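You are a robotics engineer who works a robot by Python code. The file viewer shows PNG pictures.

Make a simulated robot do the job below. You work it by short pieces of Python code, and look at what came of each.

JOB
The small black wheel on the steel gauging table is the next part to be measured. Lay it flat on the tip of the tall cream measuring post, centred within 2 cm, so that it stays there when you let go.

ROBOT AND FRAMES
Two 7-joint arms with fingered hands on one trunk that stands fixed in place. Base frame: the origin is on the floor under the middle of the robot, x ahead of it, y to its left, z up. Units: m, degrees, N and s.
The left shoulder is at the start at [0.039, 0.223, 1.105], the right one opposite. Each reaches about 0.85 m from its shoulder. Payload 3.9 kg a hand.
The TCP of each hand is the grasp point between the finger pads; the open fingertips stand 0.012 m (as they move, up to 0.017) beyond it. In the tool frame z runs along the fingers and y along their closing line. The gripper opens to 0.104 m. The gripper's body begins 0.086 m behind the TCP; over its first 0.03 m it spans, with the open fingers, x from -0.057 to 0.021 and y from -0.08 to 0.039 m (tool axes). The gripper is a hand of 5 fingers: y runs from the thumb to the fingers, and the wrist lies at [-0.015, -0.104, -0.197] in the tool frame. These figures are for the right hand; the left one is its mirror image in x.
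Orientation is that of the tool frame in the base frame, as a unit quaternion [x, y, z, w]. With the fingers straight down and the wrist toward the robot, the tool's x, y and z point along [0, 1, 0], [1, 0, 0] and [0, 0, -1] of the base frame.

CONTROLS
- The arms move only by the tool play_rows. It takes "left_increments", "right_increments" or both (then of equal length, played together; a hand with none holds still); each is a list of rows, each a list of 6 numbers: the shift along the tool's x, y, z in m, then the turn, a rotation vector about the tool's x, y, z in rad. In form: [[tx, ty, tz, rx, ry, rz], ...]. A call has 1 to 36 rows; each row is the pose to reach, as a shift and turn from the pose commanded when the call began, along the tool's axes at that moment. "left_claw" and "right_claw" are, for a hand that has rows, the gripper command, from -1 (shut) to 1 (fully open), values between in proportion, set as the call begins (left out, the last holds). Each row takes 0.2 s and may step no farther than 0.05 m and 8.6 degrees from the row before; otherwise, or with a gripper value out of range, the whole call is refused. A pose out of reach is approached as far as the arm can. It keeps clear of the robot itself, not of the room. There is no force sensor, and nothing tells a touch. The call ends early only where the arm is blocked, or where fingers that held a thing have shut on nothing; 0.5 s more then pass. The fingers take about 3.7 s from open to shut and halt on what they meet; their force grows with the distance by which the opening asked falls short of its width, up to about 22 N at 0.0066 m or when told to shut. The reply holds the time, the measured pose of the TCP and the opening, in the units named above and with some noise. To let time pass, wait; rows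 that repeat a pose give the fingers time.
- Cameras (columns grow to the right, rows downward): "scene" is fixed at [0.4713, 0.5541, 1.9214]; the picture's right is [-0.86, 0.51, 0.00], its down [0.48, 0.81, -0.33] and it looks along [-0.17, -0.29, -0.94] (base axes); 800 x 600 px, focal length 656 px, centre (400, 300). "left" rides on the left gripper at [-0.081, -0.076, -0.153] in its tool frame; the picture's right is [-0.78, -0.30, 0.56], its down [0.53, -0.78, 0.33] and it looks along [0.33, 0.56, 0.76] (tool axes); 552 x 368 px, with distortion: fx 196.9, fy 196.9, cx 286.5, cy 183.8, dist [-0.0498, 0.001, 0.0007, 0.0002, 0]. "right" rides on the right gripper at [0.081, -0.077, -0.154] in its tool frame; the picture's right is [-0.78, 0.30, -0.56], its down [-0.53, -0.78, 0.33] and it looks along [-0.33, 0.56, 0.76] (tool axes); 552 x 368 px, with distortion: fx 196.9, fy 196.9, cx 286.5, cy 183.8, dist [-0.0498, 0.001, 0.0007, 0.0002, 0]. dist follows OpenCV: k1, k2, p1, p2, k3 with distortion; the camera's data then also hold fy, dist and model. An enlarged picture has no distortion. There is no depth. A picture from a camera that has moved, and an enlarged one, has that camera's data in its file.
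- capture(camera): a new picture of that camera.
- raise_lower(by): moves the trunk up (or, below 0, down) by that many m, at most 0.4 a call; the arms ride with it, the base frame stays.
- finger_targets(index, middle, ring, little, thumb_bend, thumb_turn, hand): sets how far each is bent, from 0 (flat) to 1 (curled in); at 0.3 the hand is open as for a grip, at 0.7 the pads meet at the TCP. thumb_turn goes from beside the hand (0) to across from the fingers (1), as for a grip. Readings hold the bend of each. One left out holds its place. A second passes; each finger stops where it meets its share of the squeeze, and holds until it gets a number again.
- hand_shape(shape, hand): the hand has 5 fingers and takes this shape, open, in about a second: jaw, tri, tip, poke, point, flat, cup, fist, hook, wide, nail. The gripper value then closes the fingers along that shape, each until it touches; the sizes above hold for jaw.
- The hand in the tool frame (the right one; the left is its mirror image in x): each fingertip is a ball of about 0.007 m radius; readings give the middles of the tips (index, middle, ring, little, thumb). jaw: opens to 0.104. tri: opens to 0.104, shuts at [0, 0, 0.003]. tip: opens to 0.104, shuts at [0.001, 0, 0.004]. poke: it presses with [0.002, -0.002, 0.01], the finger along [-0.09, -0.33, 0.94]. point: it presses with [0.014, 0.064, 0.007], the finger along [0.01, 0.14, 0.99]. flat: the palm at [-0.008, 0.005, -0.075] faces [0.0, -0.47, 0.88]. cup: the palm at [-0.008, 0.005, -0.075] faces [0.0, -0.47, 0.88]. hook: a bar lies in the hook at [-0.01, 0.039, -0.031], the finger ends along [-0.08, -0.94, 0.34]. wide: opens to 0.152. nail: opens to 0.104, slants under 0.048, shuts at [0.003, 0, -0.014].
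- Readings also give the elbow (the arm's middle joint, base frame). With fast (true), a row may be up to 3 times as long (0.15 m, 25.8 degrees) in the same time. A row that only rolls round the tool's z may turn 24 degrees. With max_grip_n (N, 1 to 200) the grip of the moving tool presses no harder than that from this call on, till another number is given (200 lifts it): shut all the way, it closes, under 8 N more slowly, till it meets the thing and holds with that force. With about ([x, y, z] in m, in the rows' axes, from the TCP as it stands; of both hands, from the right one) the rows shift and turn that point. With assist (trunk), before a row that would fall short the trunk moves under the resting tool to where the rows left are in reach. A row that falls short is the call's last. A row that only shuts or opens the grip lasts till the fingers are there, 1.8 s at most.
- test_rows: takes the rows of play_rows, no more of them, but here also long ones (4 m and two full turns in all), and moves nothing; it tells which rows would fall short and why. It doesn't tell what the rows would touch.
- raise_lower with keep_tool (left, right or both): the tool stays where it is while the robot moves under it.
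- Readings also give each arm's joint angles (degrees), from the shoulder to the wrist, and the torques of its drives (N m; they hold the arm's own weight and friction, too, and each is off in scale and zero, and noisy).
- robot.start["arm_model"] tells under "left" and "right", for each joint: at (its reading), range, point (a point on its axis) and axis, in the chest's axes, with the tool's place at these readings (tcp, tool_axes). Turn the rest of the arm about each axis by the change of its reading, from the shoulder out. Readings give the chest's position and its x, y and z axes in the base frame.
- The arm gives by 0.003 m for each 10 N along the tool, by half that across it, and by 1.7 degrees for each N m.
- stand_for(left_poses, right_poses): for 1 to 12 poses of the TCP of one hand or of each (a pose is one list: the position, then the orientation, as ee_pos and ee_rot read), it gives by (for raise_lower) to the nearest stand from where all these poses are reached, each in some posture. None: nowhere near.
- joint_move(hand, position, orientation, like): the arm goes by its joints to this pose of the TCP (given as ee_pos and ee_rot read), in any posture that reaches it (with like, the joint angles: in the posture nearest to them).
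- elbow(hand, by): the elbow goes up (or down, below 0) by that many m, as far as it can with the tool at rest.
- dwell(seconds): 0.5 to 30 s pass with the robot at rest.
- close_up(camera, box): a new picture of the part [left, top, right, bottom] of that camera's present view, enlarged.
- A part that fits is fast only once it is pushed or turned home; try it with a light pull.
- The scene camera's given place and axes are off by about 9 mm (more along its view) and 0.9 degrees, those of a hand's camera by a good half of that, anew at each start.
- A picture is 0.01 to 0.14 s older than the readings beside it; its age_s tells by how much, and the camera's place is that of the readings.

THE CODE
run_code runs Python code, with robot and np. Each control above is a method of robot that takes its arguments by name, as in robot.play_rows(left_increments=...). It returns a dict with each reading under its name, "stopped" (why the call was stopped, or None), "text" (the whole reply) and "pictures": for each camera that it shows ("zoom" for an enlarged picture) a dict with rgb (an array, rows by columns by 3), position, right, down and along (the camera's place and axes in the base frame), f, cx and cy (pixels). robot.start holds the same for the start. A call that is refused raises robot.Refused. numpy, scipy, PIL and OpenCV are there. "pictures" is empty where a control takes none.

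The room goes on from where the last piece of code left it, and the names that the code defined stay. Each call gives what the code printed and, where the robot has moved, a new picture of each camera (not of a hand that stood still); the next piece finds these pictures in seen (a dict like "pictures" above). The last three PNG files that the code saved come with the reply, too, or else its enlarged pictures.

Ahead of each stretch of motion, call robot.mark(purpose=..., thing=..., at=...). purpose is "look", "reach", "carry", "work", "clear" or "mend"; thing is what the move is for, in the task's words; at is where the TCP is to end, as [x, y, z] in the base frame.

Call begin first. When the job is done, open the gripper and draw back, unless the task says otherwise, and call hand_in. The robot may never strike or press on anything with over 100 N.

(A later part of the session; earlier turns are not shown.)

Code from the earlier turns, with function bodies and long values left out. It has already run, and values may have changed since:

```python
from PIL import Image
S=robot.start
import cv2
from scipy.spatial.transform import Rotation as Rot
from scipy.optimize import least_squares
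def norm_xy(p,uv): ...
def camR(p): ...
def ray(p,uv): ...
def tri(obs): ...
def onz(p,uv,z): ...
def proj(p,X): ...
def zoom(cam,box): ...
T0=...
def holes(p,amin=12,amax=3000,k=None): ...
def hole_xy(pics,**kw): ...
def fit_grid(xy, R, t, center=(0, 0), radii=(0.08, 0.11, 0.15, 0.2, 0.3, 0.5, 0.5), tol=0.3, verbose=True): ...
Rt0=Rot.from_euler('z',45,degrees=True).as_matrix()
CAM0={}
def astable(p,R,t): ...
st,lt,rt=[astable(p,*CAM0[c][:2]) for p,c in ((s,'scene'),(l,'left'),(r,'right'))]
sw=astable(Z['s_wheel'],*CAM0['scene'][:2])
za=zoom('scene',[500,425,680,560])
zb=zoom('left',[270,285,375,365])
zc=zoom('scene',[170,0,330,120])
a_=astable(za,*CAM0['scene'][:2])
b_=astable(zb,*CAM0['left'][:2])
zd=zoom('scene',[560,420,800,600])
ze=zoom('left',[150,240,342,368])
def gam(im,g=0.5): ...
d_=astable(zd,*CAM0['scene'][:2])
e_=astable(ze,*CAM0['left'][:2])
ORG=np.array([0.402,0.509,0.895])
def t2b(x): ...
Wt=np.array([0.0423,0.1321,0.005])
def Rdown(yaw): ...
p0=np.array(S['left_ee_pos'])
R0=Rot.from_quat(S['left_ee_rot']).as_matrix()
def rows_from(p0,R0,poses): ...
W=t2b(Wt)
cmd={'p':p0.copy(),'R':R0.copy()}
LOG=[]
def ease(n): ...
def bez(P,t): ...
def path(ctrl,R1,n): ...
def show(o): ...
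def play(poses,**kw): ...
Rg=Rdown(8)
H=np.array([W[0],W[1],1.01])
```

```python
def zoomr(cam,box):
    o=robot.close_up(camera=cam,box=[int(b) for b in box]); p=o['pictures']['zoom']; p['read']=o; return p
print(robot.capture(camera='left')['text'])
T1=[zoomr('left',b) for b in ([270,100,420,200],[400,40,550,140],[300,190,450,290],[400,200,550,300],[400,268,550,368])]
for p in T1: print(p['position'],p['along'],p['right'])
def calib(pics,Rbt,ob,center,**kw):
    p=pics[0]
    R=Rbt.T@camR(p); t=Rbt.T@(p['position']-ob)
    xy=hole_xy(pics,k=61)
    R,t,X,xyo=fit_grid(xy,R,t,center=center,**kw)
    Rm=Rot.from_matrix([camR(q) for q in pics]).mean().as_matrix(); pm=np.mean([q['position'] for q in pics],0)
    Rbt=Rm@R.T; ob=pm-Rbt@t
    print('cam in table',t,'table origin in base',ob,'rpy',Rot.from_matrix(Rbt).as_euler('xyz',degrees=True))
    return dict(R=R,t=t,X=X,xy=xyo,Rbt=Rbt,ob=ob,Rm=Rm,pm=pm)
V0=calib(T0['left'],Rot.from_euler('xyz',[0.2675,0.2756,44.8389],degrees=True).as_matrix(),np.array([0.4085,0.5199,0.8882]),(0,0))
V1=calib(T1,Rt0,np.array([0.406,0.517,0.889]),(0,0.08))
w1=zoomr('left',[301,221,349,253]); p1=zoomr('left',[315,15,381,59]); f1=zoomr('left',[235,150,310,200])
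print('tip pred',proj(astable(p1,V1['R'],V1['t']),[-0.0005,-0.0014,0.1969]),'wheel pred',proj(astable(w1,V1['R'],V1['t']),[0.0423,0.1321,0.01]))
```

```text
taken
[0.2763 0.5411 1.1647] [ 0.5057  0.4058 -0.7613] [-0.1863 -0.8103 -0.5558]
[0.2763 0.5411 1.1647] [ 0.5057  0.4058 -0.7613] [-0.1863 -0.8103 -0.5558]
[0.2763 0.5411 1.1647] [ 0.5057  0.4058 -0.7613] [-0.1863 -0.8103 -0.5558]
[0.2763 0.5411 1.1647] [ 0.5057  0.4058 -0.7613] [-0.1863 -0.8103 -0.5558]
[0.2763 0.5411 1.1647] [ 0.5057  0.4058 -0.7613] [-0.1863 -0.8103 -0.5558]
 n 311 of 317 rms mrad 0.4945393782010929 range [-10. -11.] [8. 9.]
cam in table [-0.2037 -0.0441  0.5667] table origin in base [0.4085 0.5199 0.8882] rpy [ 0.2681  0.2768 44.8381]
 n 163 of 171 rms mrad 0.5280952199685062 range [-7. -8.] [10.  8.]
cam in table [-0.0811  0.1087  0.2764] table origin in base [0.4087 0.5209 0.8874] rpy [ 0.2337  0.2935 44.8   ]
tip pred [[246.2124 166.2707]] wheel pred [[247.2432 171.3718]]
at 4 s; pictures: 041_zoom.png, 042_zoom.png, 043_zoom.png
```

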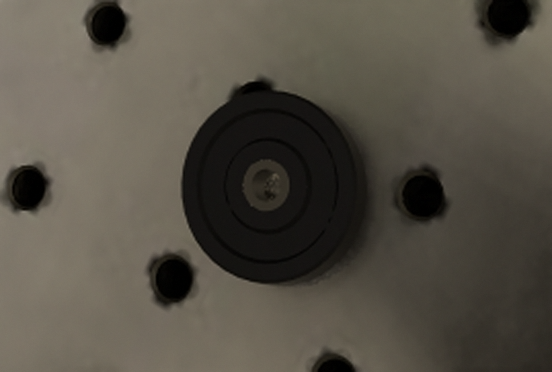

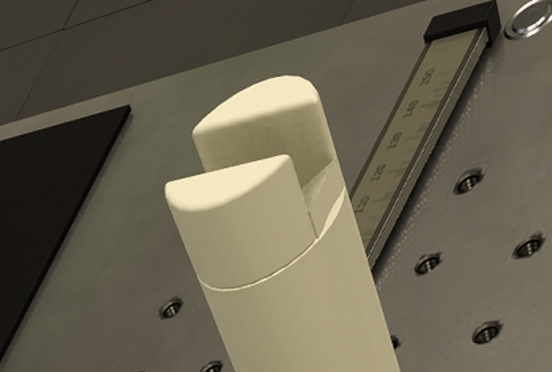

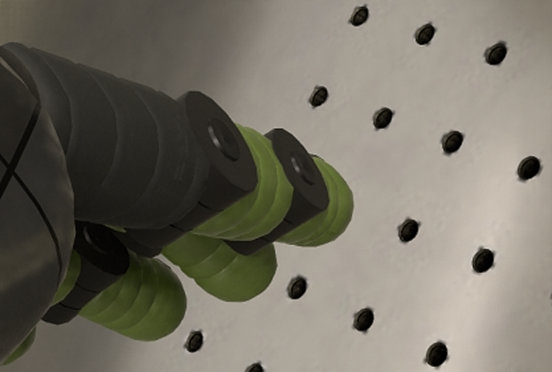

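```python
w1t=astable(w1,V1['R'],V1['t']); p1t=astable(p1,V1['R'],V1['t'])
print('wheel top',tri([(w1t,(265.5,185)),(sw,(395.5,303))]))
print('tip',tri([(p1t,(241,140)),(st,(419,212)),(lt,(113,158))]))
th1=zoomr('left',[275,260,329,296])
o=th1['read']; show(o)
def tips_base(o):
    R=Rot.from_quat(o['left_ee_rot']).as_matrix(); return np.array(o['left_ee_pos'])+np.array(o['left_fingertips'])@R.T
o=LOG[-1]
tb=tips_base(o)
def circ3(c,r,n=None,N=60):
    n=np.array([0,0,1.]) if n is None else np.array(n)/np.linalg.norm(n)
    a=np.cross(n,[1,0.1,0]);a/=np.linalg.norm(a);b=np.cross(n,a);t=np.linspace(0,2*np.pi,N)
    return np.array(c)+r*(np.outer(np.cos(t),a)+np.outer(np.sin(t),b))
def draw(p,curves,sc=2,g=0.7):
    im=cv2.resize(gam(p['rgb'],g),None,fx=sc,fy=sc,interpolation=cv2.INTER_CUBIC)
    for c,col in curves:
        uv=proj(p,c)*sc-0.5
        cv2.polylines(im,[np.round(uv*16).astype(np.int32)],False,col,1,cv2.LINE_AA,4)
    return im
for nm,p in (('a',f1),('b',th1)):
    Image.fromarray(draw(p,[(circ3(c,0.007,c-p['position']),(255,0,0)) for c in tb])).save(nm+'.png')
Image.fromarray(draw(w1,[],g=0.45)).save('c.png')
```

```text
wheel top (array([0.042 , 0.133 , 0.0042]), array([0., 0.]))
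tip (array([-0.0008, -0.0016,  0.1986]), array([0.0004, 0.0004, 0.0006]))
stopped None
time None
left_ee_pos None
left_ee_rot None
left_opening None
left_shape None
left_bend None
left_fingertips None
left_joint angles None
left_joint torques None
left_elbow None
chest position None
at 4 s; pictures: a.png, b.png, c.png
```

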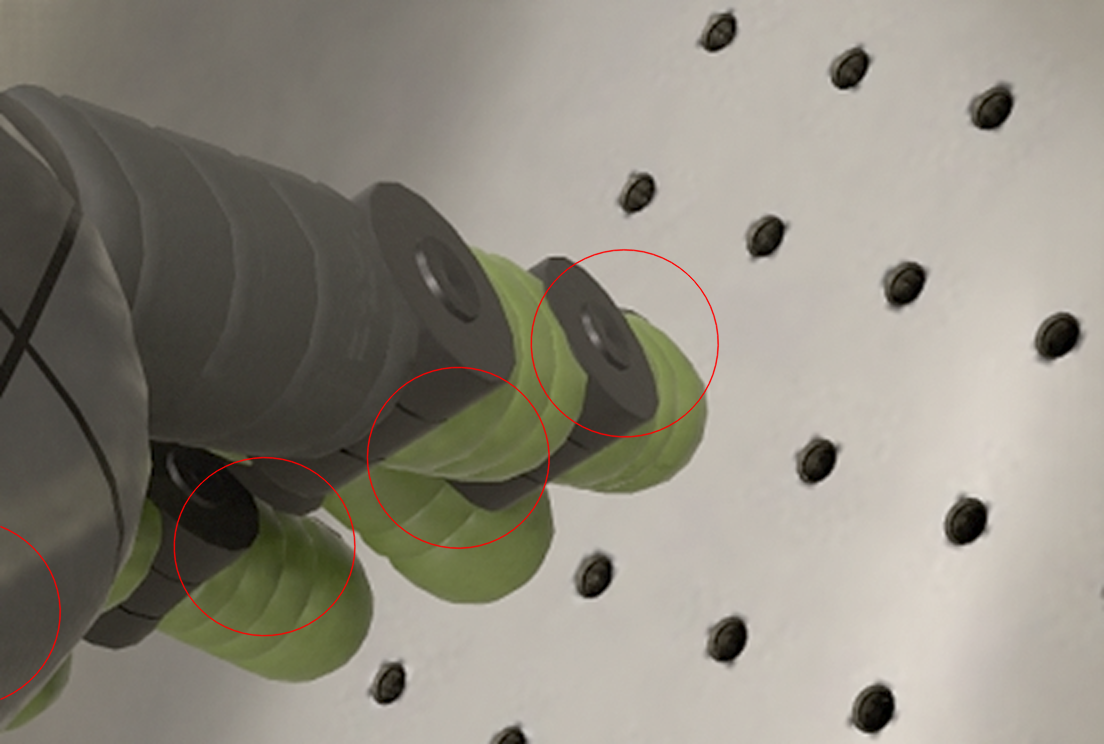

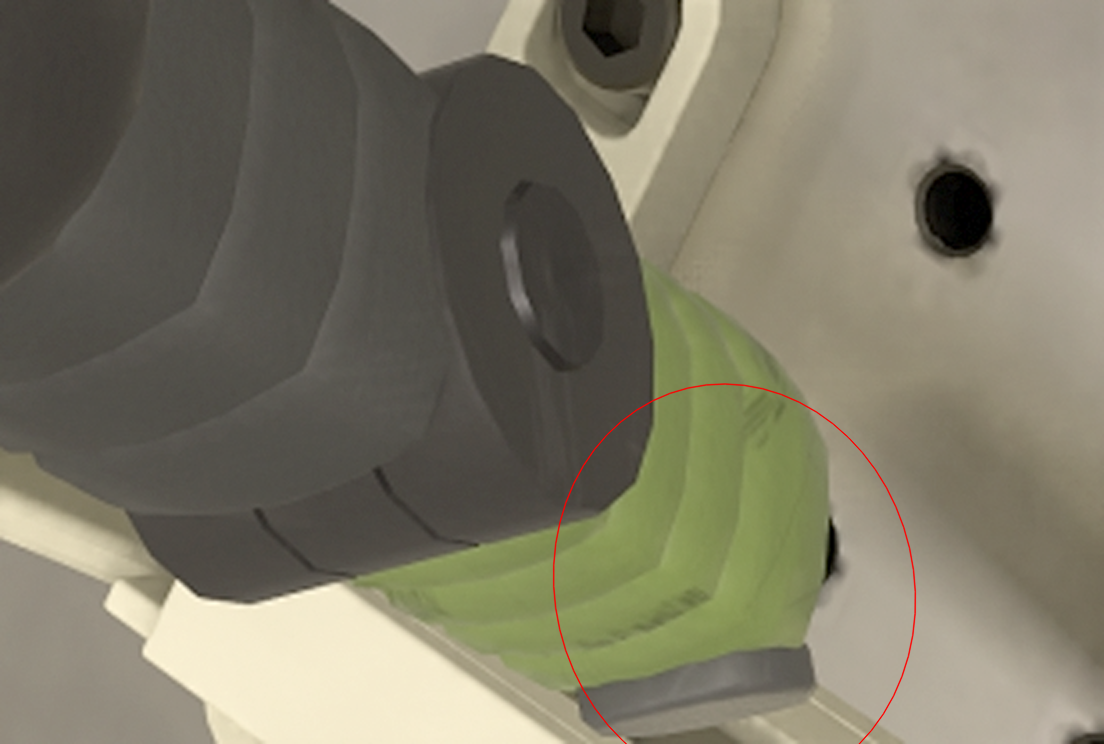

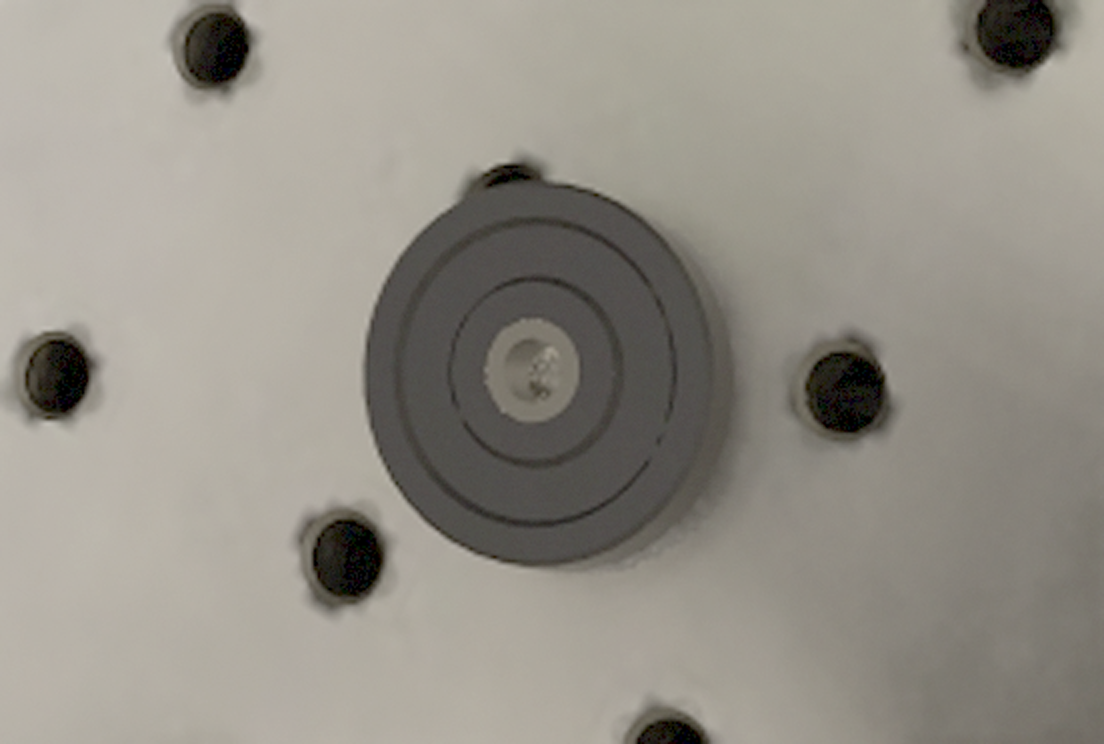

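```python
AM=S['arm_model']['left']
def fk(q,o):
    R=np.eye(3);t=np.zeros(3);pts=[]
    for i in range(7):
        pt=np.array(AM['point'][i]);ax=np.array(AM['axis'][i]);ax=ax/np.linalg.norm(ax)
        pts.append(R@pt+t)
        Ri=Rot.from_rotvec(ax*np.radians(q[i]-AM['at'][i])).as_matrix()
        t=t+R@(pt-Ri@pt);R=R@Ri
    C=np.array(o['chest axes']).T;c=np.array(o['chest position'])
    return c+C@(R@np.array(AM['tcp'])+t),C@R@np.array(AM['tool_axes']).T,c+np.array(pts)@C.T
o=LOG[-1];q=np.array(o['left_joint angles'])
print(fk(q,o))
def ik(p,R,ez,q0,o):
    def res(q):
        P,Q,pts=fk(q,o);return np.r_[(P-p)*1000,Rot.from_matrix(Q@R.T).as_rotvec()*300,(pts[3][2]-ez)*100]
    r=least_squares(res,q0);return r.x,fk(r.x,o)[2],r.cost
for tgt in ([0.342,0.64,1.01],[0.342,0.64,0.895],[0.405,0.515,1.12],[0.405,0.515,1.09]):
    qq=q.copy();print(tgt)
    for ez in (1.0,1.05,1.1,1.15,1.2,1.25):
        qq,pts,c=ik(np.array(tgt),Rg,ez,qq,o);print(' ',ez,qq.round(0),pts[3],pts[5],round(c,2))
print([t2b(onz(astable(S['pictures']['scene'],*CAM0['scene'][:2]),uv,0)) for uv in ((632,332),(284,248),(595,598))])
```

```text
(array([0.3408, 0.6286, 1.0144]), array([[-0.1372,  0.9905,  0.0028],
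       [ 0.9906,  0.1372,  0.0015],
       [ 0.0011,  0.0029, -1.    ]]), array([[0.0391, 0.1538, 1.1062],
       [0.0391, 0.2234, 1.1062],
       [0.0412, 0.313 , 1.0659],
       [0.0576, 0.5285, 0.9868],
       [0.115 , 0.5732, 1.0537],
       [0.2346, 0.6288, 1.2113],
       [0.2676, 0.6334, 1.1676]]))
[0.342, 0.64, 1.01]
  1.0 [  1.  68.  54.  91.  69. -99. -12.] [0.0427 0.5339 1.    ] [0.2364 0.6403 1.2072] 0.0
  1.05 [-36.  74.  76.  91.  82. -86.  -8.] [-0.004   0.5438  1.05  ] [0.2364 0.6403 1.2072] 0.0
  1.1 [-76.  74. 103.  90.  93. -74.  -8.] [-0.0301  0.5441  1.1   ] [0.2364 0.6403 1.2072] 0.0
  1.15 [-106.   71.  121.   90.  103.  -64.   -9.] [-0.043   0.5381  1.15  ] [0.2364 0.6403 1.2072] 0.0
  1.2 [-127.   65.  130.   90.  114.  -54.  -13.] [-0.0443  0.5265  1.2   ] [0.2364 0.6403 1.2072] 0.0
  1.25 [-143.   58.  133.   90.  129.  -45.  -21.] [-0.0334  0.5093  1.25  ] [0.2364 0.6403 1.2072] 0.0
[0.342, 0.64, 0.895]
  1.0 [-32.  65.  59.  93.  77. -73. -11.] [-0.0288  0.5264  1.    ] [0.2364 0.6403 1.0922] 0.0
  1.05 [-54.  69.  70.  93.  86. -62. -10.] [-0.0448  0.5356  1.05  ] [0.2364 0.6403 1.0922] 0.0
  1.1 [-81.  71.  86.  93.  95. -52. -10.] [-0.0492  0.5394  1.1   ] [0.2364 0.6403 1.0922] 0.0
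  1.15 [-110.   70.  103.   93.  105.  -42.  -12.] [-0.0429  0.5381  1.15  ] [0.2364 0.6403 1.0922] 0.0
  1.2 [-136.   67.  117.   93.  120.  -32.  -19.] [-0.0249  0.5312  1.2   ] [0.2364 0.6403 1.0922] 0.0
  1.25 [-158.   61.  125.   93.  148.  -23.  -38.] [0.0091 0.5168 1.25  ] [0.2364 0.6403 1.0922] 0.0
[0.405, 0.515, 1.12]
  1.0 [  69.   45.   19.   98.   33. -135.   -9.] [0.2503 0.4603 1.023 ] [0.2993 0.5153 1.3169] 2.68
  1.05 [  61.   67.    5.   98.   64. -117.   10.] [0.1569 0.5245 1.05  ] [0.2994 0.5154 1.3172] 0.0
  1.1 [  67.   83.  -16.   98.   80. -101.   16.] [0.0906 0.5474 1.1   ] [0.2994 0.5154 1.3172] 0.0
  1.15 [ 197.   84. -157.   98.   90.  -88.   17.] [0.0489 0.5484 1.15  ] [0.2994 0.5154 1.3172] 0.0
  1.2 [ 209.   73. -179.   98.  100.  -76.   16.] [0.0209 0.5373 1.2   ] [0.2994 0.5154 1.3172] 0.0
  1.25 [ 207.   63. -188.   98.  110.  -65.   13.] [0.004  0.5162 1.25  ] [0.2994 0.5154 1.3172] 0.0
[0.405, 0.515, 1.09]
  1.0 [  58.   52.   19.  101.   46. -127.   -1.] [0.2082 0.4838 1.    ] [0.2994 0.5154 1.2872] 0.0
  1.05 [  46.   73.   10.  101.   71. -107.   13.] [0.1123 0.5383 1.05  ] [0.2994 0.5154 1.2872] 0.0
  1.1 [ 32.  86.  12. 101.  82. -93.  17.] [0.0638 0.5506 1.1   ] [0.2994 0.5154 1.2872] 0.0
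  1.15 [-138.   82.  172.  101.   91.  -81.   17.] [0.0313 0.5485 1.15  ] [0.2994 0.5154 1.2872] 0.0
  1.2 [-146.   72.  170.  101.  100.  -70.   16.] [0.01   0.5365 1.2   ] [0.2994 0.5154 1.2872] 0.0
  1.25 [-151.   62.  166.  101.  109.  -59.   13.] [-0.0013  0.5155  1.25  ] [0.2994 0.5154 1.2872] 0.0
[array([-0.0055,  0.4913,  0.895 ]), array([0.4165, 0.0713, 0.895 ]), array([0.2826, 0.7831, 0.895 ])]
at 4 s; pictures: none, as the robot has not moved
```

```python
o1=LOG[-1]
def toolpose(o): return np.array(o['left_ee_pos']),Rot.from_quat(o['left_ee_rot']).as_matrix()
for V,oo in ((V0,S),(V1,o1)):
    P,R=toolpose(oo); print(R.T@(V['pm']-P)); print(R.T@V['Rm'])
P,R=toolpose(o1)
tcn=np.mean([toolpose(oo)[1].T@(V['pm']-toolpose(oo)[0]) for V,oo in ((V0,S),(V1,o1))],0)
Rcn=Rot.from_matrix([toolpose(oo)[1].T@V['Rm'] for V,oo in ((V0,S),(V1,o1))]).mean().as_matrix()
ft=np.array(o1['left_fingertips'])
FOBS=[(ft[0],norm_xy(f1,(308,202))[0]),(ft[1],norm_xy(f1,(232,257))[0]),(ft[2],norm_xy(f1,(143,297))[0]),(ft[4],norm_xy(th1,(332,262))[0])]
VIEWS=[V0,V1]
def bundle():
    def res(v):
        Rc=Rcn@Rot.from_rotvec(v[:3]).as_matrix(); tc=tcn+Rcn@v[3:6]
        ob=v[6:9];Rb=Rot.from_euler('z',v[9]).as_matrix()
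        r=[v[:3]/0.008,v[3:6]/[0.005,0.005,0.012]]
        for V in VIEWS:
            Rtool=V['Rm']@Rcn.T;Ptool=V['pm']-Rtool@tcn
            r+=[(Ptool+Rtool@tc-(ob+Rb@V['t']))/0.0005,Rot.from_matrix(Rtool@Rc@(Rb@V['R']).T).as_rotvec()/0.0015]
        for X,xy in FOBS:
            c=Rc.T@(X-tc); r.append((c[:2]/c[2]-xy)*c[2]/0.001)
        return np.concatenate(r)
    s_=least_squares(res,np.r_[np.zeros(6),ORG,np.pi/4]);v=s_.x
    print('rot',np.degrees(v[:3]),'shift',v[3:6],'org',v[6:9],'yaw',np.degrees(v[9]));print('res',s_.fun.round(1));print('sd',np.sqrt(np.diag(np.linalg.inv(s_.jac.T@s_.jac))))
    return Rcn@Rot.from_rotvec(v[:3]).as_matrix(),tcn+Rcn@v[3:6],v[6:9],Rot.from_euler('z',v[9]).as_matrix()
Rc,tc,OB,RB=bundle()
def scene_b(p): R,t=CAM0['scene'][:2]; return astable(p,RB@R,OB+RB@t)
sf=scene_b(zoom('scene',[460,510,580,600]))
Image.fromarray(draw(sf,[(circ3(c,0.007,c-sf['position']),(255,0,0)) for c in tips_base(o1)],sc=1)).save('a.png')
Rr=Rot.from_quat(S['right_ee_rot']).as_matrix(); tr=np.array(S['right_ee_pos'])+np.array(S['right_fingertips'])@Rr.T
sr=scene_b(zc)
Image.fromarray(draw(sr,[(circ3(c,0.007,c-sr['position']),(255,0,0)) for c in tr],sc=1)).save('b.png')
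s0=scene_b(T0['scene'][0])
Image.fromarray(draw(s0,[(circ3(c,0.007,c-sr['position']),(255,0,0)) for c in tips_base(S)],sc=2)[500:,1100:]).save('c.png')
print(robot.test_rows(left_increments=[[0,0,0.1,0,0,0]]).keys())
```

```text
[-0.0809 -0.0764 -0.1534]
[[-0.7769  0.5344  0.333 ]
 [-0.2953 -0.7763  0.5569]
 [ 0.5561  0.3343  0.7609]]
[-0.0792 -0.0749 -0.1521]
[[-0.7767  0.5353  0.332 ]
 [-0.2966 -0.7758  0.557 ]
 [ 0.5557  0.3341  0.7613]]
rot [ 0.2028 -0.2533 -0.2502] shift [ 0.0015 -0.0034 -0.0117] org [0.4074 0.5138 0.8979] yaw 44.98758107527481
res [ 0.4 -0.6 -0.5  0.3 -0.7 -1.   0.3 -0.8  0.7 -0.1  0.1  0.1 -0.3  0.8 -0.7  0.1 -0.  -0.3  0.5  0.1  0.1 -0.2 -0.4 -0.  -0.3 -0.1]
sd [0.0019 0.0014 0.0024 0.0006 0.0007 0.0019 0.001  0.0011 0.0016 0.003 ]
dict_keys(['stopped', 'text', 'every row is in reach', 'left fingertips at the last pose, as now bent (base frame)', 'pictures'])
at 4 s; pictures: scene, a.png, b.png, c.png
```

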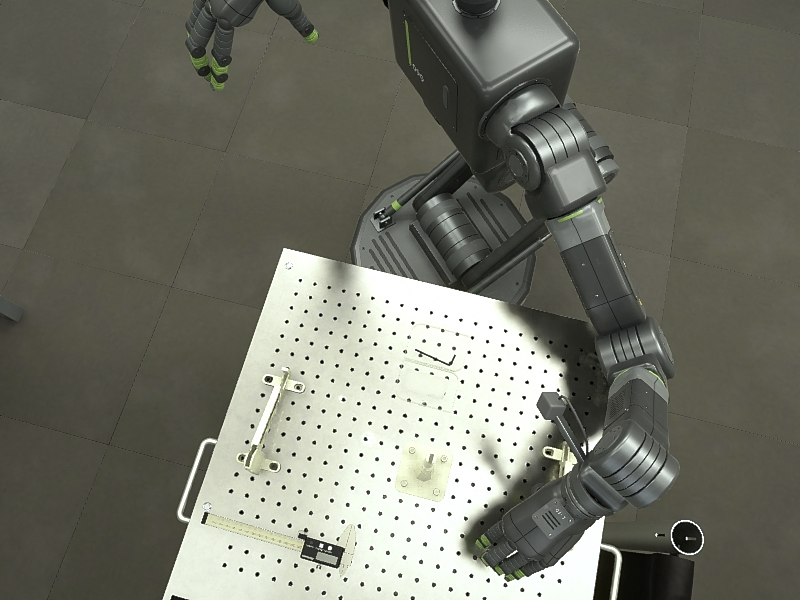

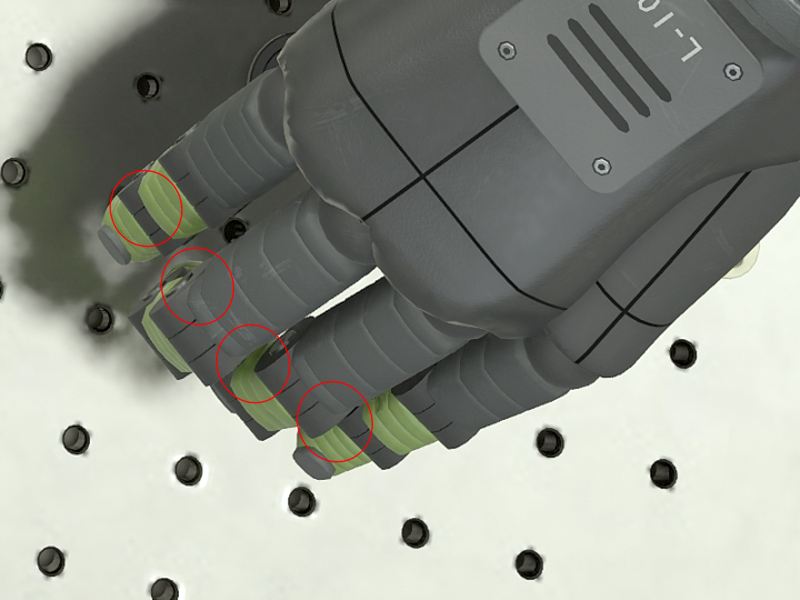

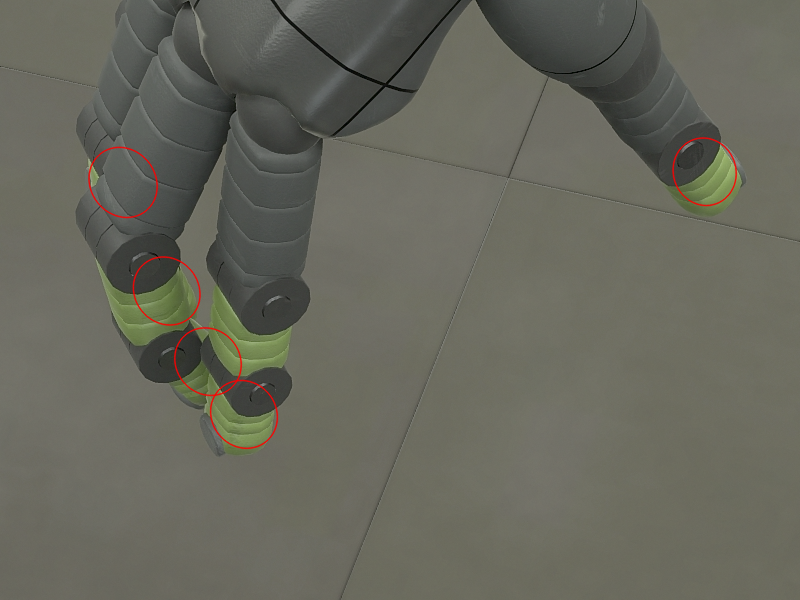

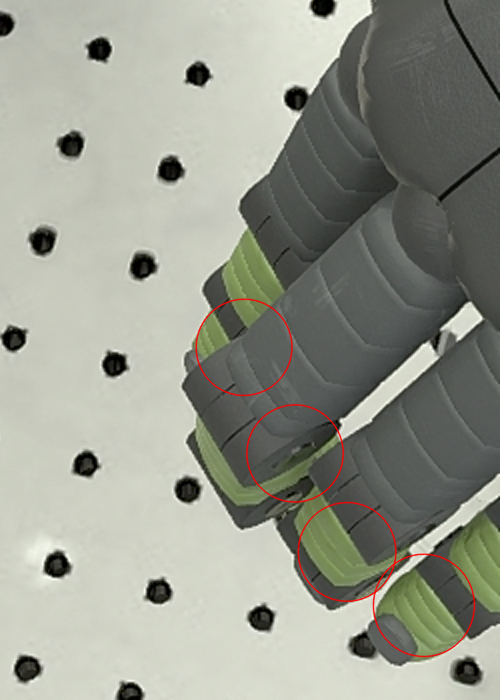

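```python
Image.fromarray(za['rgb'][420:600,150:350]).resize((1000,900),Image.BICUBIC).save('a.png')
Image.fromarray(zb['rgb'][90:210,80:220]).resize((1120,960),Image.BICUBIC).save('b.png')
sh=scene_b(zoom('scene',[460,440,672,600]))
P,R=cmd['p'],cmd['R']
cv=[]
def palmz(y): return -0.075+0.47/0.88*(y-0.005)
for x in (0,0.02,0.04,0.06): cv.append((np.array([P+R@np.array([x,y,palmz(y)]) for y in (-0.08,0.04)]),(255,0,0)))
for y in (-0.06,-0.04,-0.02,0,0.02): cv.append((np.array([P+R@np.array([x,y,palmz(y)]) for x in (-0.02,0.07)]),(0,255,255) if y==0 else (0,0,255)))
Image.fromarray(draw(sh,cv,sc=1)).save('c.png')
```

```text
at 4 s; pictures: a.png, b.png, c.png
```

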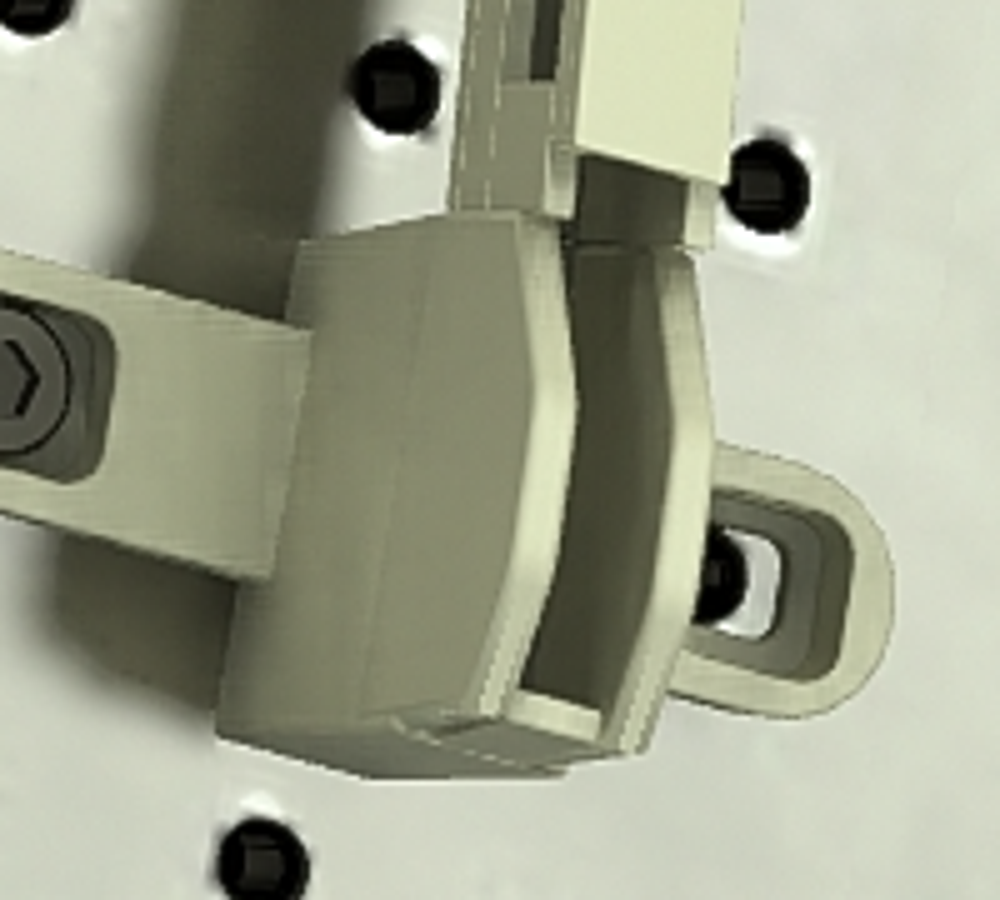

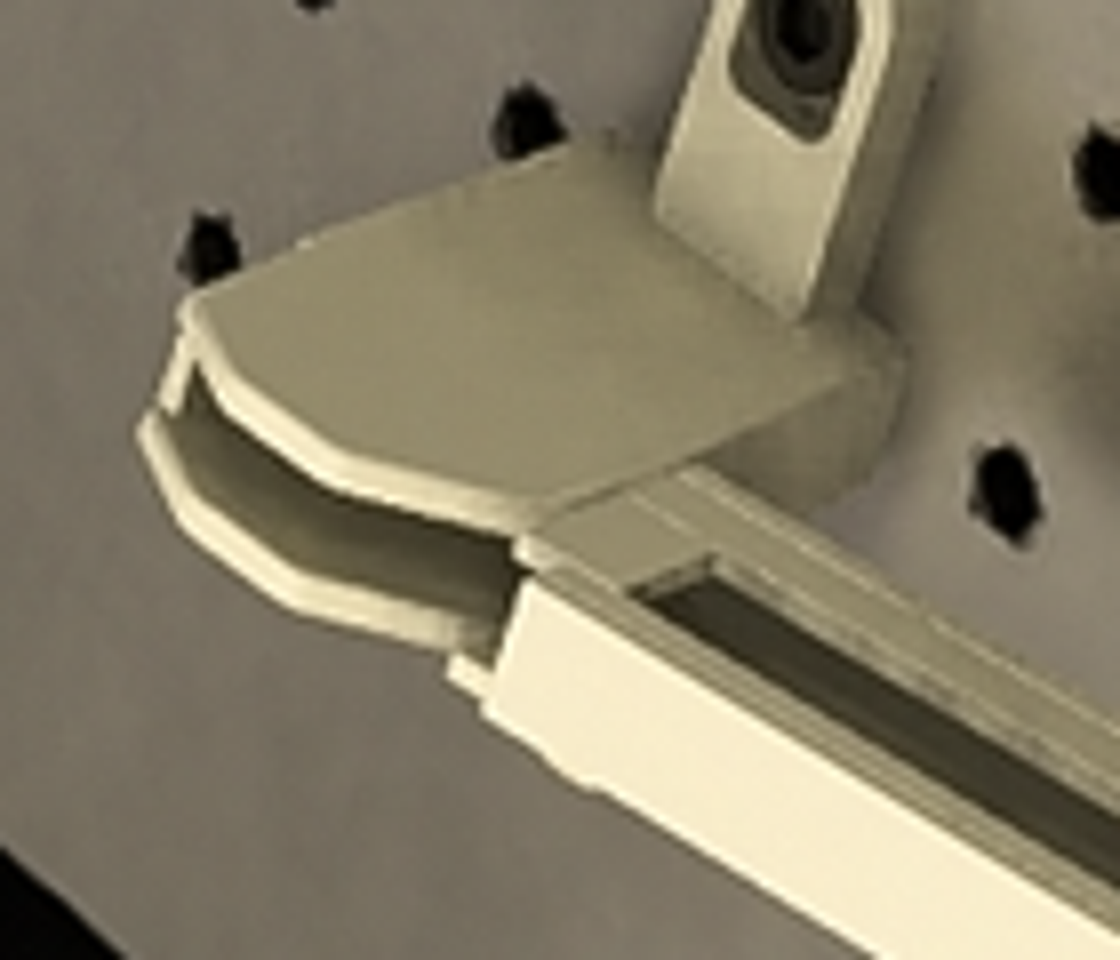

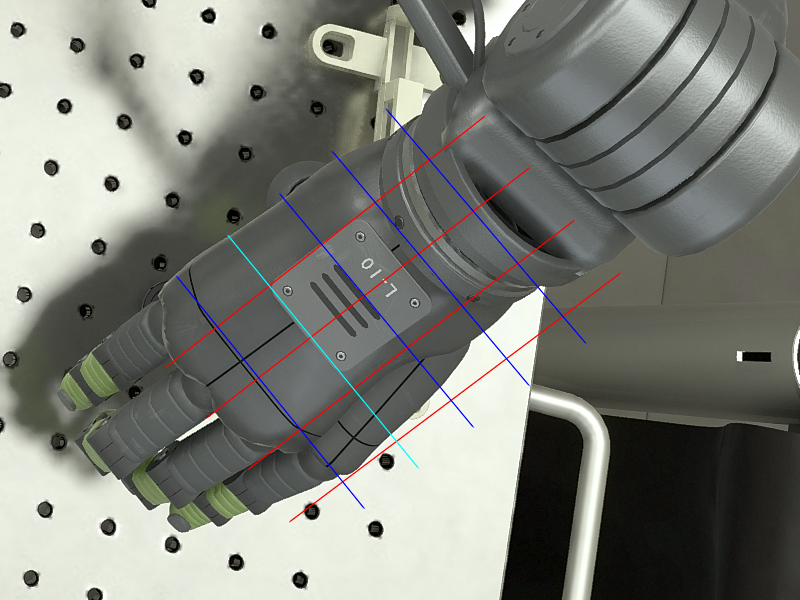

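```python
E=[]
for a,b in (((540,215),(520,520)),((555,395),(340,475)),((535,570),(225,400)),((492,710),(192,310)),((580,150),(528,580))):
    X,e=tri([(a_,(150+a[0]/5,420+a[1]/5)),(b_,(80+b[0]/8,90+b[1]/8))]);print(X,e);E.append(X)
E.append(np.array([-0.0646,0.196,0.0364]))
E=np.array(E)@RB.T+OB
Wb=OB+RB@np.array([0.042,0.133,0.0]);print('wheel',Wb)
for yaw in (-15,0,8,20,30):
    print(yaw);print((E-Wb)@Rdown(yaw))
```

```text
[0.0343 0.1958 0.0637] [0.0002 0.0002]
[0.0448 0.1966 0.0731] [0.0002 0.0002]
[0.0551 0.1969 0.0745] [0.0003 0.0003]
[0.0637 0.197  0.0678] [0.0001 0.0001]
[0.0301 0.1966 0.0681] [0.0001 0.0001]
wheel [0.3431 0.6375 0.8979]
-15
[[ 0.0247 -0.0582 -0.0637]
 [ 0.0343 -0.0537 -0.0731]
 [ 0.0433 -0.0488 -0.0745]
 [ 0.0508 -0.0445 -0.0678]
 [ 0.0215 -0.061  -0.0681]
 [-0.0608 -0.1079 -0.0364]]
0
[[ 0.039  -0.0498 -0.0637]
 [ 0.047  -0.043  -0.0731]
 [ 0.0545 -0.0359 -0.0745]
 [ 0.0606 -0.0299 -0.0678]
 [ 0.0366 -0.0534 -0.0681]
 [-0.0308 -0.1199 -0.0364]]
8
[[ 0.0455 -0.0439 -0.0637]
 [ 0.0525 -0.036  -0.0731]
 [ 0.059  -0.028  -0.0745]
 [ 0.0641 -0.0211 -0.0678]
 [ 0.0437 -0.0478 -0.0681]
 [-0.0138 -0.1231 -0.0364]]
20
[[ 0.0537 -0.0335 -0.0637]
 [ 0.0589 -0.0243 -0.0731]
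 [ 0.0635 -0.0151 -0.0745]
 [ 0.0671 -0.0074 -0.0678]
 [ 0.0526 -0.0377 -0.0681]
 [ 0.0121 -0.1232 -0.0364]]
30
[[ 0.0587 -0.0237 -0.0637]
 [ 0.0622 -0.0137 -0.0731]
 [ 0.0652 -0.0039 -0.0745]
 [ 0.0674  0.0044 -0.0678]
 [ 0.0584 -0.0279 -0.0681]
 [ 0.0333 -0.1193 -0.0364]]
at 4 s; pictures: none, as the robot has not moved
```

```python
robot.mark(purpose='reach',thing='small black wheel',at=[float(Wb[0]),float(Wb[1]),0.905])
o=robot.elbow(hand='left',by=0.06);LOG.append(o);show(o)
o=robot.hand_shape(shape='nail',hand='left');LOG.append(o);print(o['text'])
```

```text
stopped None
time 5.6
left_ee_pos [0.339, 0.6301, 1.0122]
left_ee_rot [0.656, 0.754, -0.001, 0.0]
left_opening 0.104
left_shape jaw
left_bend [0.3, 0.3, 0.3, 0.3, 0.3, 0.97]
left_fingertips [[-0.0059, 0.0579, 0.0031], [0.0113, 0.0593, 0.0041], [0.0282, 0.0604, 0.0003], [0.0431, 0.0566, -0.018], [0.0002, -0.0595, 0.0018]]
left_joint angles [-30.8, 73.3, 72.8, 93.2, 80.5, -88.1, -6.4]
left_joint torques [4.94, 19.58, 5.56, 2.47, 0.04, 1.16, -0.01]
left_elbow [-0.0029, 0.5435, 1.0413]
chest position [-0.0011, 0.0027, 1.1098]
time: 6.5
left_ee_pos: [0.3391, 0.6302, 1.0123]
left_ee_rot: [0.656, 0.754, 0.0, 0.0]
left_opening: 0.103
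left_shape: nail
left_bend: [0.31, 0.9, 0.92, 0.92, 0.3, 0.97]
left_fingertips: [[-0.0013, 0.0577, 0.003], [0.0092, -0.0027, -0.0427], [0.0257, -0.0078, -0.0502], [0.0373, -0.0093, -0.0561], [0.0002, -0.0595, 0.0018]]
left_joint angles: [-30.6, 73.2, 72.8, 93.2, 80.4, -88.2, -6.4]
left_joint torques: [5.26, 19.14, 5.19, 2.24, 0.0, 1.07, -0.07]
left_elbow: [-0.0003, 0.5417, 1.0417]
right_ee_pos: [0.3644, 0.0609, 1.3311]
right_ee_rot: [0.708, 0.707, -0.001, 0.0]
right_opening: 0.1037
right_shape: jaw
right_bend: [0.3, 0.3, 0.3, 0.3, 0.3, 0.97]
right_fingertips: [[0.0066, 0.0577, 0.003], [-0.0111, 0.0584, 0.0045], [-0.0285, 0.0588, -0.0003], [-0.0423, 0.057, -0.0192], [0.0004, -0.0589, 0.0016]]
right_joint angles: [148.0, 1.9, -73.5, 67.8, -81.4, 111.0, -110.1]
right_joint torques: [9.38, 4.93, 3.62, -3.08, -0.81, -0.44, 0.04]
right_elbow: [0.2346, -0.2144, 1.3691]
trunk travel left (down, up): [-0.225, 0.167]
chest position: [-0.0009, 0.0028, 1.1097]
chest axes: [[0.9951, -0.0003, -0.0992], [0.0, 1.0, -0.0028], [0.0992, 0.0028, 0.9951]]
at 7 s; pictures: scene
```

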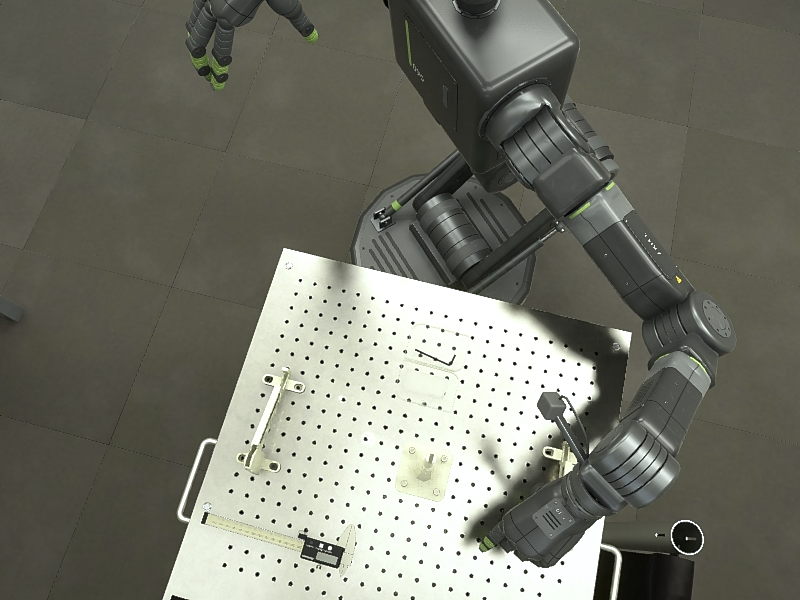

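```python
OFF=np.array(o['left_ee_pos'])-cmd['p'];print(OFF)
def claw(w): return float(-1+2*w/0.104)
tg=Wb+Rg@[0.002,0,0]+[0,0,0.028]
o=play(path([tg-OFF],Rg,12),left_claw=claw(0.035))
```

```text
[ 0.0006 -0.0021  0.0023]
stopped None
time 9.5
left_ee_pos [0.3431, 0.6408, 0.9258]
left_ee_rot [0.656, 0.754, -0.001, 0.001]
left_opening 0.0362
left_shape nail
left_bend [0.68, 0.93, 0.95, 0.96, 0.47, 1.0]
left_fingertips [[-0.0017, 0.0252, -0.0132], [0.0089, -0.003, -0.047], [0.0249, -0.0069, -0.0547], [0.0366, -0.0084, -0.0623], [-0.0007, -0.026, -0.0159]]
left_joint angles [-33.2, 67.1, 63.8, 93.8, 78.8, -76.0, -9.8]
left_joint torques [4.18, 18.11, 6.06, 3.07, 0.01, 0.88, -0.02]
left_elbow [-0.0226, 0.5308, 1.0147]
chest position [-0.0009, 0.0036, 1.1091]
cmd [0.3422 0.6416 0.9236]
at 9 s; pictures: scene, left
```

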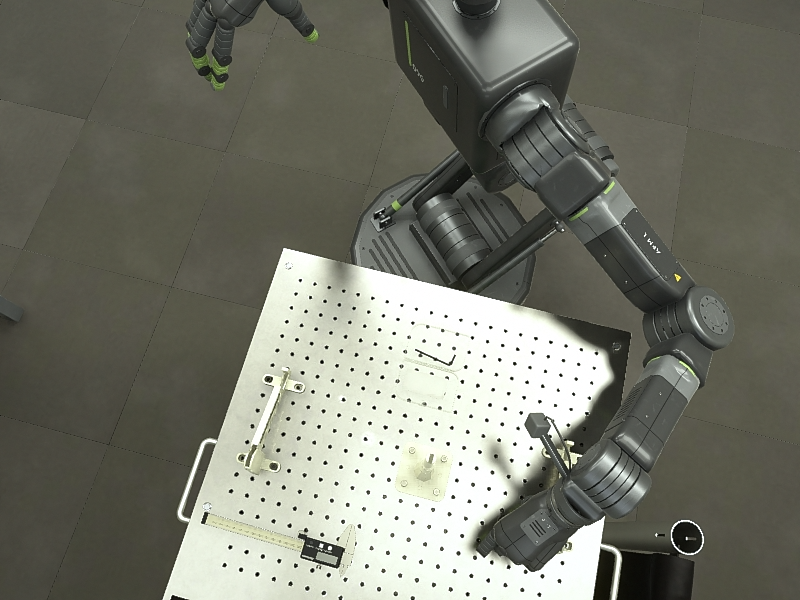

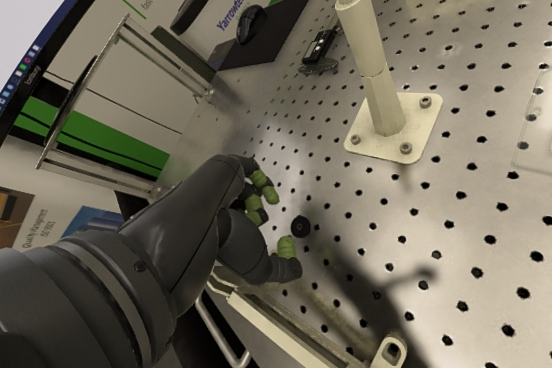

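```python
o2=LOG[-1]
T2=[zoomr('left',b) for b in ([260,70,410,170],[400,20,550,120],[300,160,450,260],[400,170,550,270],[400,268,550,368])]
V2=calib(T2,V1['Rbt'],V1['ob'],(0,0.08));VIEWS.append(V2)
Rc,tc,OB,RB=bundle()
def tool_in_table(V):
    R=V['R']@Rc.T; return V['t']-R@tc,R
def toolcam(p): return astable(p,Rc,tc)
Pt,Rt=tool_in_table(V2)
wt=Rt.T@(np.array([0.042,0.133,0.0042])-Pt);print('TCP in table',Pt,'wheel top in tool',wt,'TCP base',OB+RB@Pt)
g2=zoomr('left',[235,180,355,260])
ft=np.array(o2['left_fingertips'])
cv=[(circ3(c,0.007,c-tc),(255,0,0)) for c in ft[[0,4]]]+[(circ3(wt,0.012),(0,255,255))]
Image.fromarray(draw(toolcam(g2),cv,g=0.55)).save('a.png')
g3=zoomr('left',[245,175,299,211]);g4=zoomr('left',[255,230,327,278])
Image.fromarray(np.vstack([draw(toolcam(g3),cv,g=0.55),draw(toolcam(g4),cv,g=0.55)])).save('b.png')
sf=astable(zoom('scene',[460,505,540,565]),*CAM0['scene'][:2])
Image.fromarray(draw(sf,[(circ3(c,0.007,c-sf['position']),(255,0,0)) for c in Pt+ft[[0,4]]@Rt.T]+[(circ3([0.042,0.133,0.0042],0.012),(0,255,255))],sc=1)).save('c.png')
```

```text
n 88 of 96 rms mrad 1.0008341110854957 range [-5. -5.] [7. 6.]
cam in table [-0.0726  0.1131  0.1893] table origin in base [0.4091 0.52   0.8887] rpy [ 0.2057  0.2649 44.8247]
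rot [ 0.1609 -0.2641 -0.2884] shift [ 0.0015 -0.0036 -0.0115] org [0.4075 0.5137 0.8981] yaw 45.04399380286819
res [ 0.4 -0.6 -0.6  0.3 -0.7 -1.   0.3 -0.4  0.1 -0.1  0.3  0.1  0.   1.3 -1.2  0.1  0.2 -0.3 -0.4 -0.9  1.1  0.1 -0.3 -0.   0.5  0.1  0.1 -0.2 -0.4
 -0.1 -0.3  0. ]
sd [0.0017 0.0012 0.0021 0.0005 0.0007 0.0019 0.001  0.0011 0.0016 0.0026]
TCP in table [0.0433 0.1343 0.0274] wheel top in tool [-0.0018 -0.0003  0.0232] TCP base [0.3431 0.6392 0.9255]
at 9 s; pictures: a.png, b.png, c.png
```

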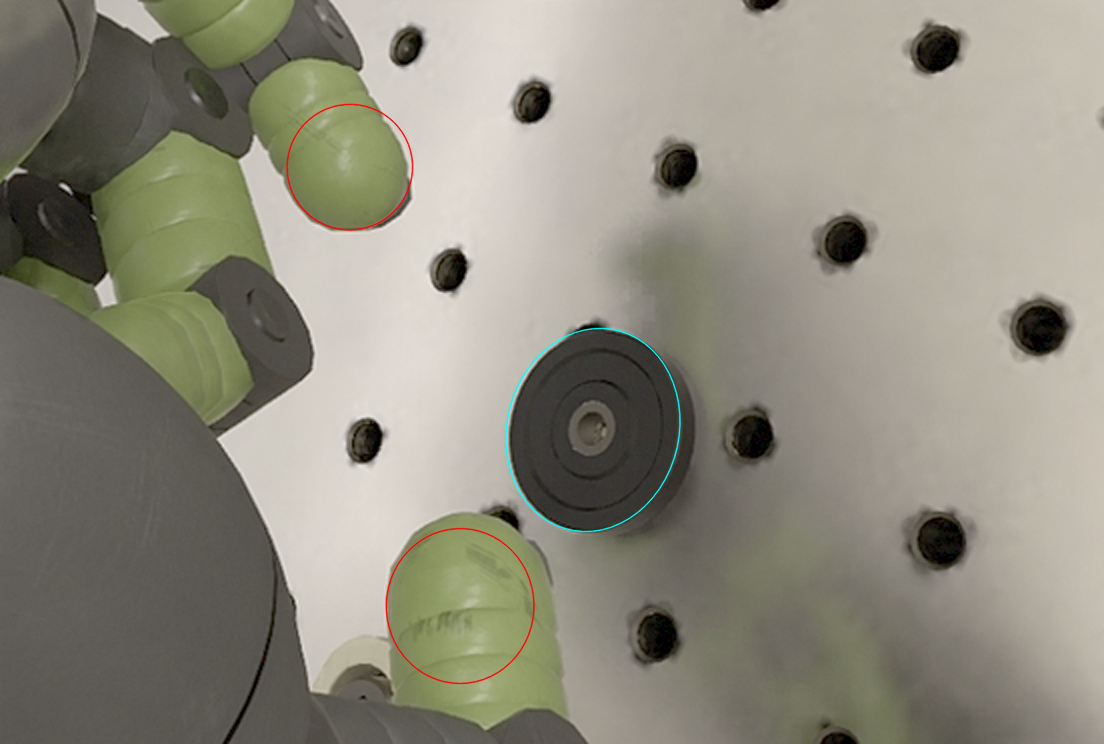

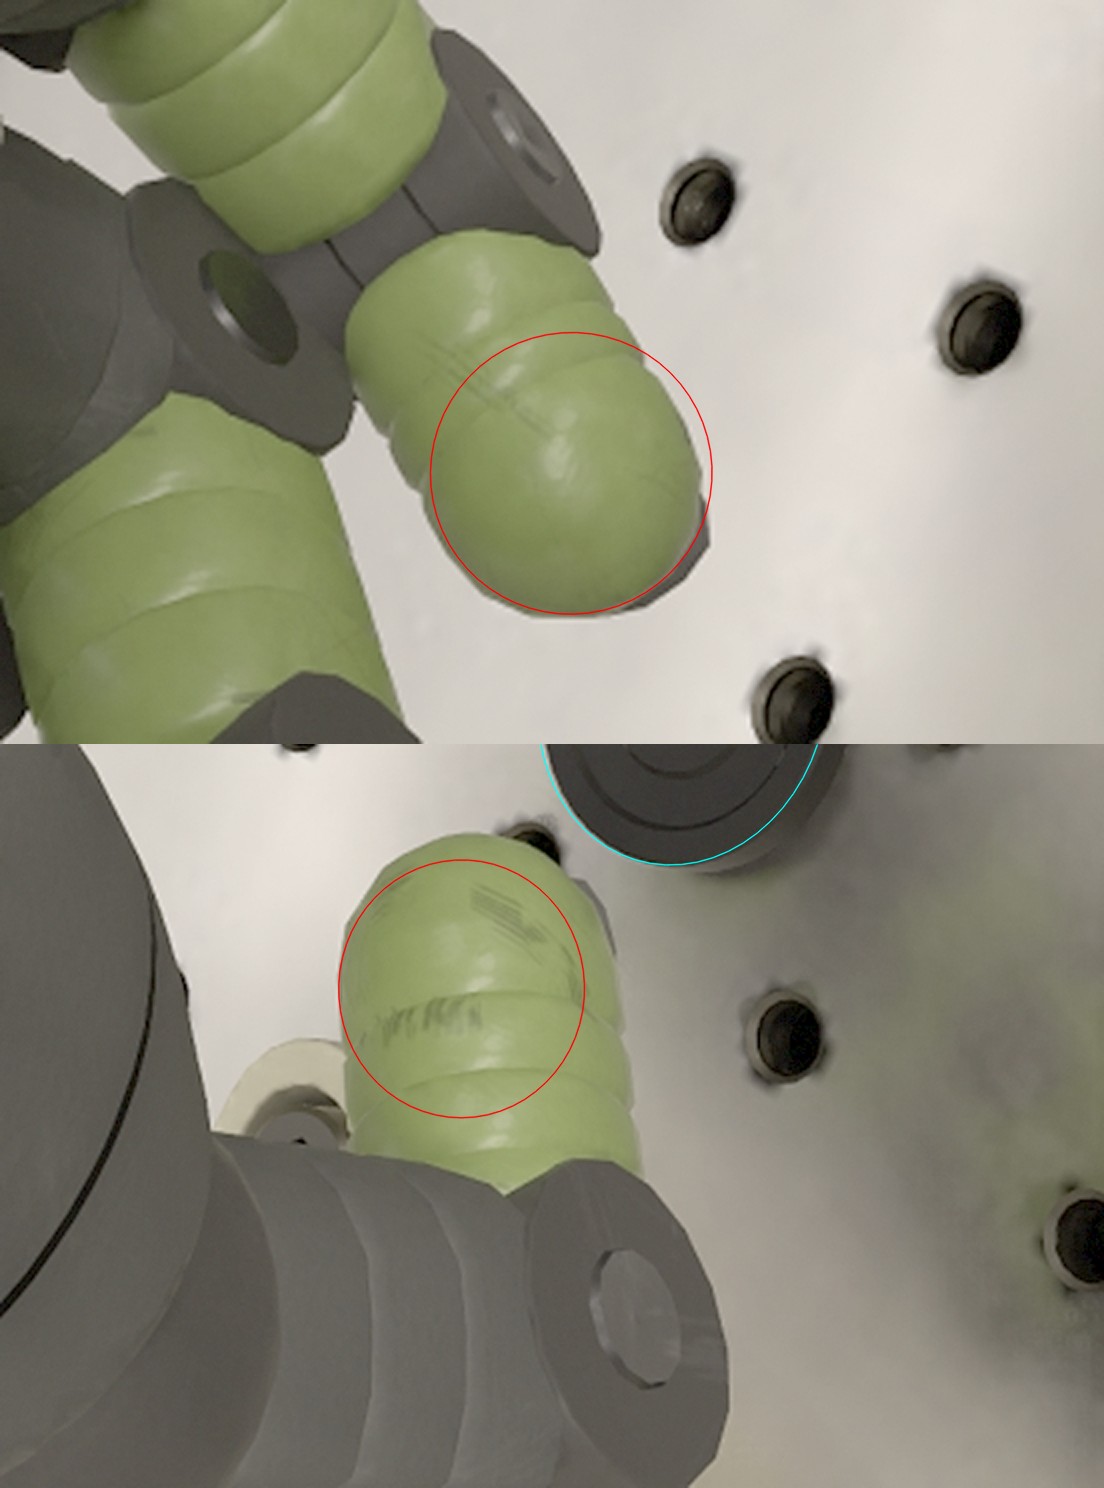

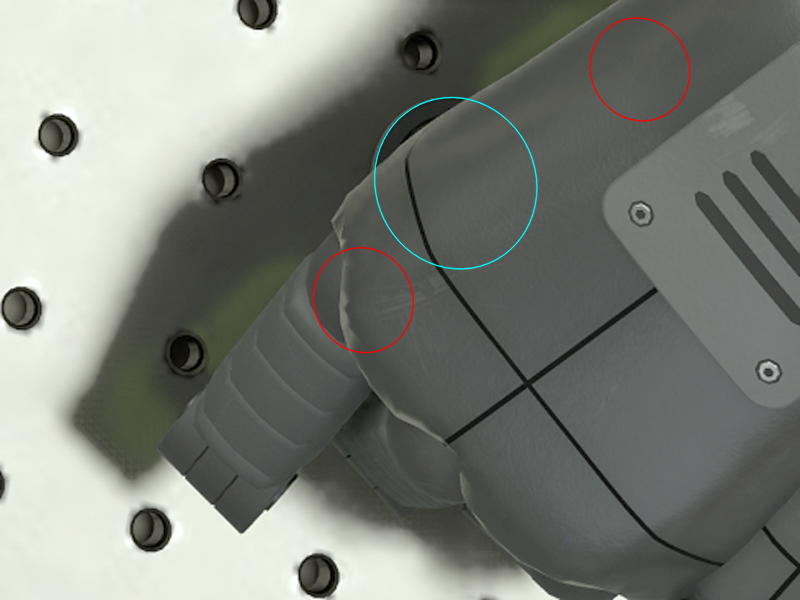

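```python
robot.mark(purpose='reach',thing='small black wheel',at=[0.343,0.639,0.8925])
o=play(path([cmd['p']+[0,0,-0.033]],Rg,7))
def view(prev,boxes,center=(0,0.1)):
    T=[zoomr('left',b) for b in boxes]
    V=calib(T,prev['Rbt'],prev['ob'],center);Pt,Rt=tool_in_table(V);print('TCP in table',Pt,'base',OB+RB@Pt,'minus cmd',OB+RB@Pt-cmd['p']);return V,Pt,Rt
BX=([260,50,410,150],[400,20,550,120],[300,140,450,240],[400,150,550,250],[400,268,550,368])
V3,Pt,Rt=view(V2,BX)
wt=Rt.T@(np.array([0.042,0.133,0.0042])-Pt);print('wheel top in tool',wt)
g2=zoomr('left',[225,180,345,260])
ft=np.array(o['left_fingertips'])
cv=[(circ3(c,0.007,c-tc),(255,0,0)) for c in ft[[0,4]]]+[(circ3(wt,0.012),(0,255,255))]
Image.fromarray(draw(toolcam(g2),cv,g=0.55)).save('a.png')
```

```text
stopped None
time 11.3
left_ee_pos [0.3427, 0.6413, 0.8923]
left_ee_rot [0.656, 0.754, 0.001, 0.001]
left_opening 0.0365
left_shape nail
left_bend [0.68, 0.93, 0.95, 0.96, 0.47, 1.0]
left_fingertips [[-0.0017, 0.0252, -0.0132], [0.0089, -0.003, -0.047], [0.0249, -0.0069, -0.0547], [0.0366, -0.0084, -0.0623], [-0.0007, -0.026, -0.0159]]
left_joint angles [-33.1, 64.9, 59.7, 93.8, 77.7, -71.7, -10.9]
left_joint torques [3.4, 16.91, 5.58, 2.25, 0.02, 0.59, -0.1]
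left_elbow [-0.0298, 0.5257, 1.0041]
chest position [-0.0011, 0.0033, 1.1091]
cmd [0.3422 0.6416 0.8906]
 n 59 of 62 rms mrad 1.0262067065410105 range [-5. -3.] [6. 6.]
cam in table [-0.0731  0.1132  0.1573] table origin in base [0.4084 0.5201 0.8866] rpy [ 0.1889  0.317  44.7561]
TCP in table [ 0.0433  0.1344 -0.0043] base [0.3429 0.6393 0.8937] minus cmd [ 0.0007 -0.0024  0.0032]
wheel top in tool [-0.0019 -0.0002 -0.0085]
at 11 s; pictures: scene, left, a.png
```

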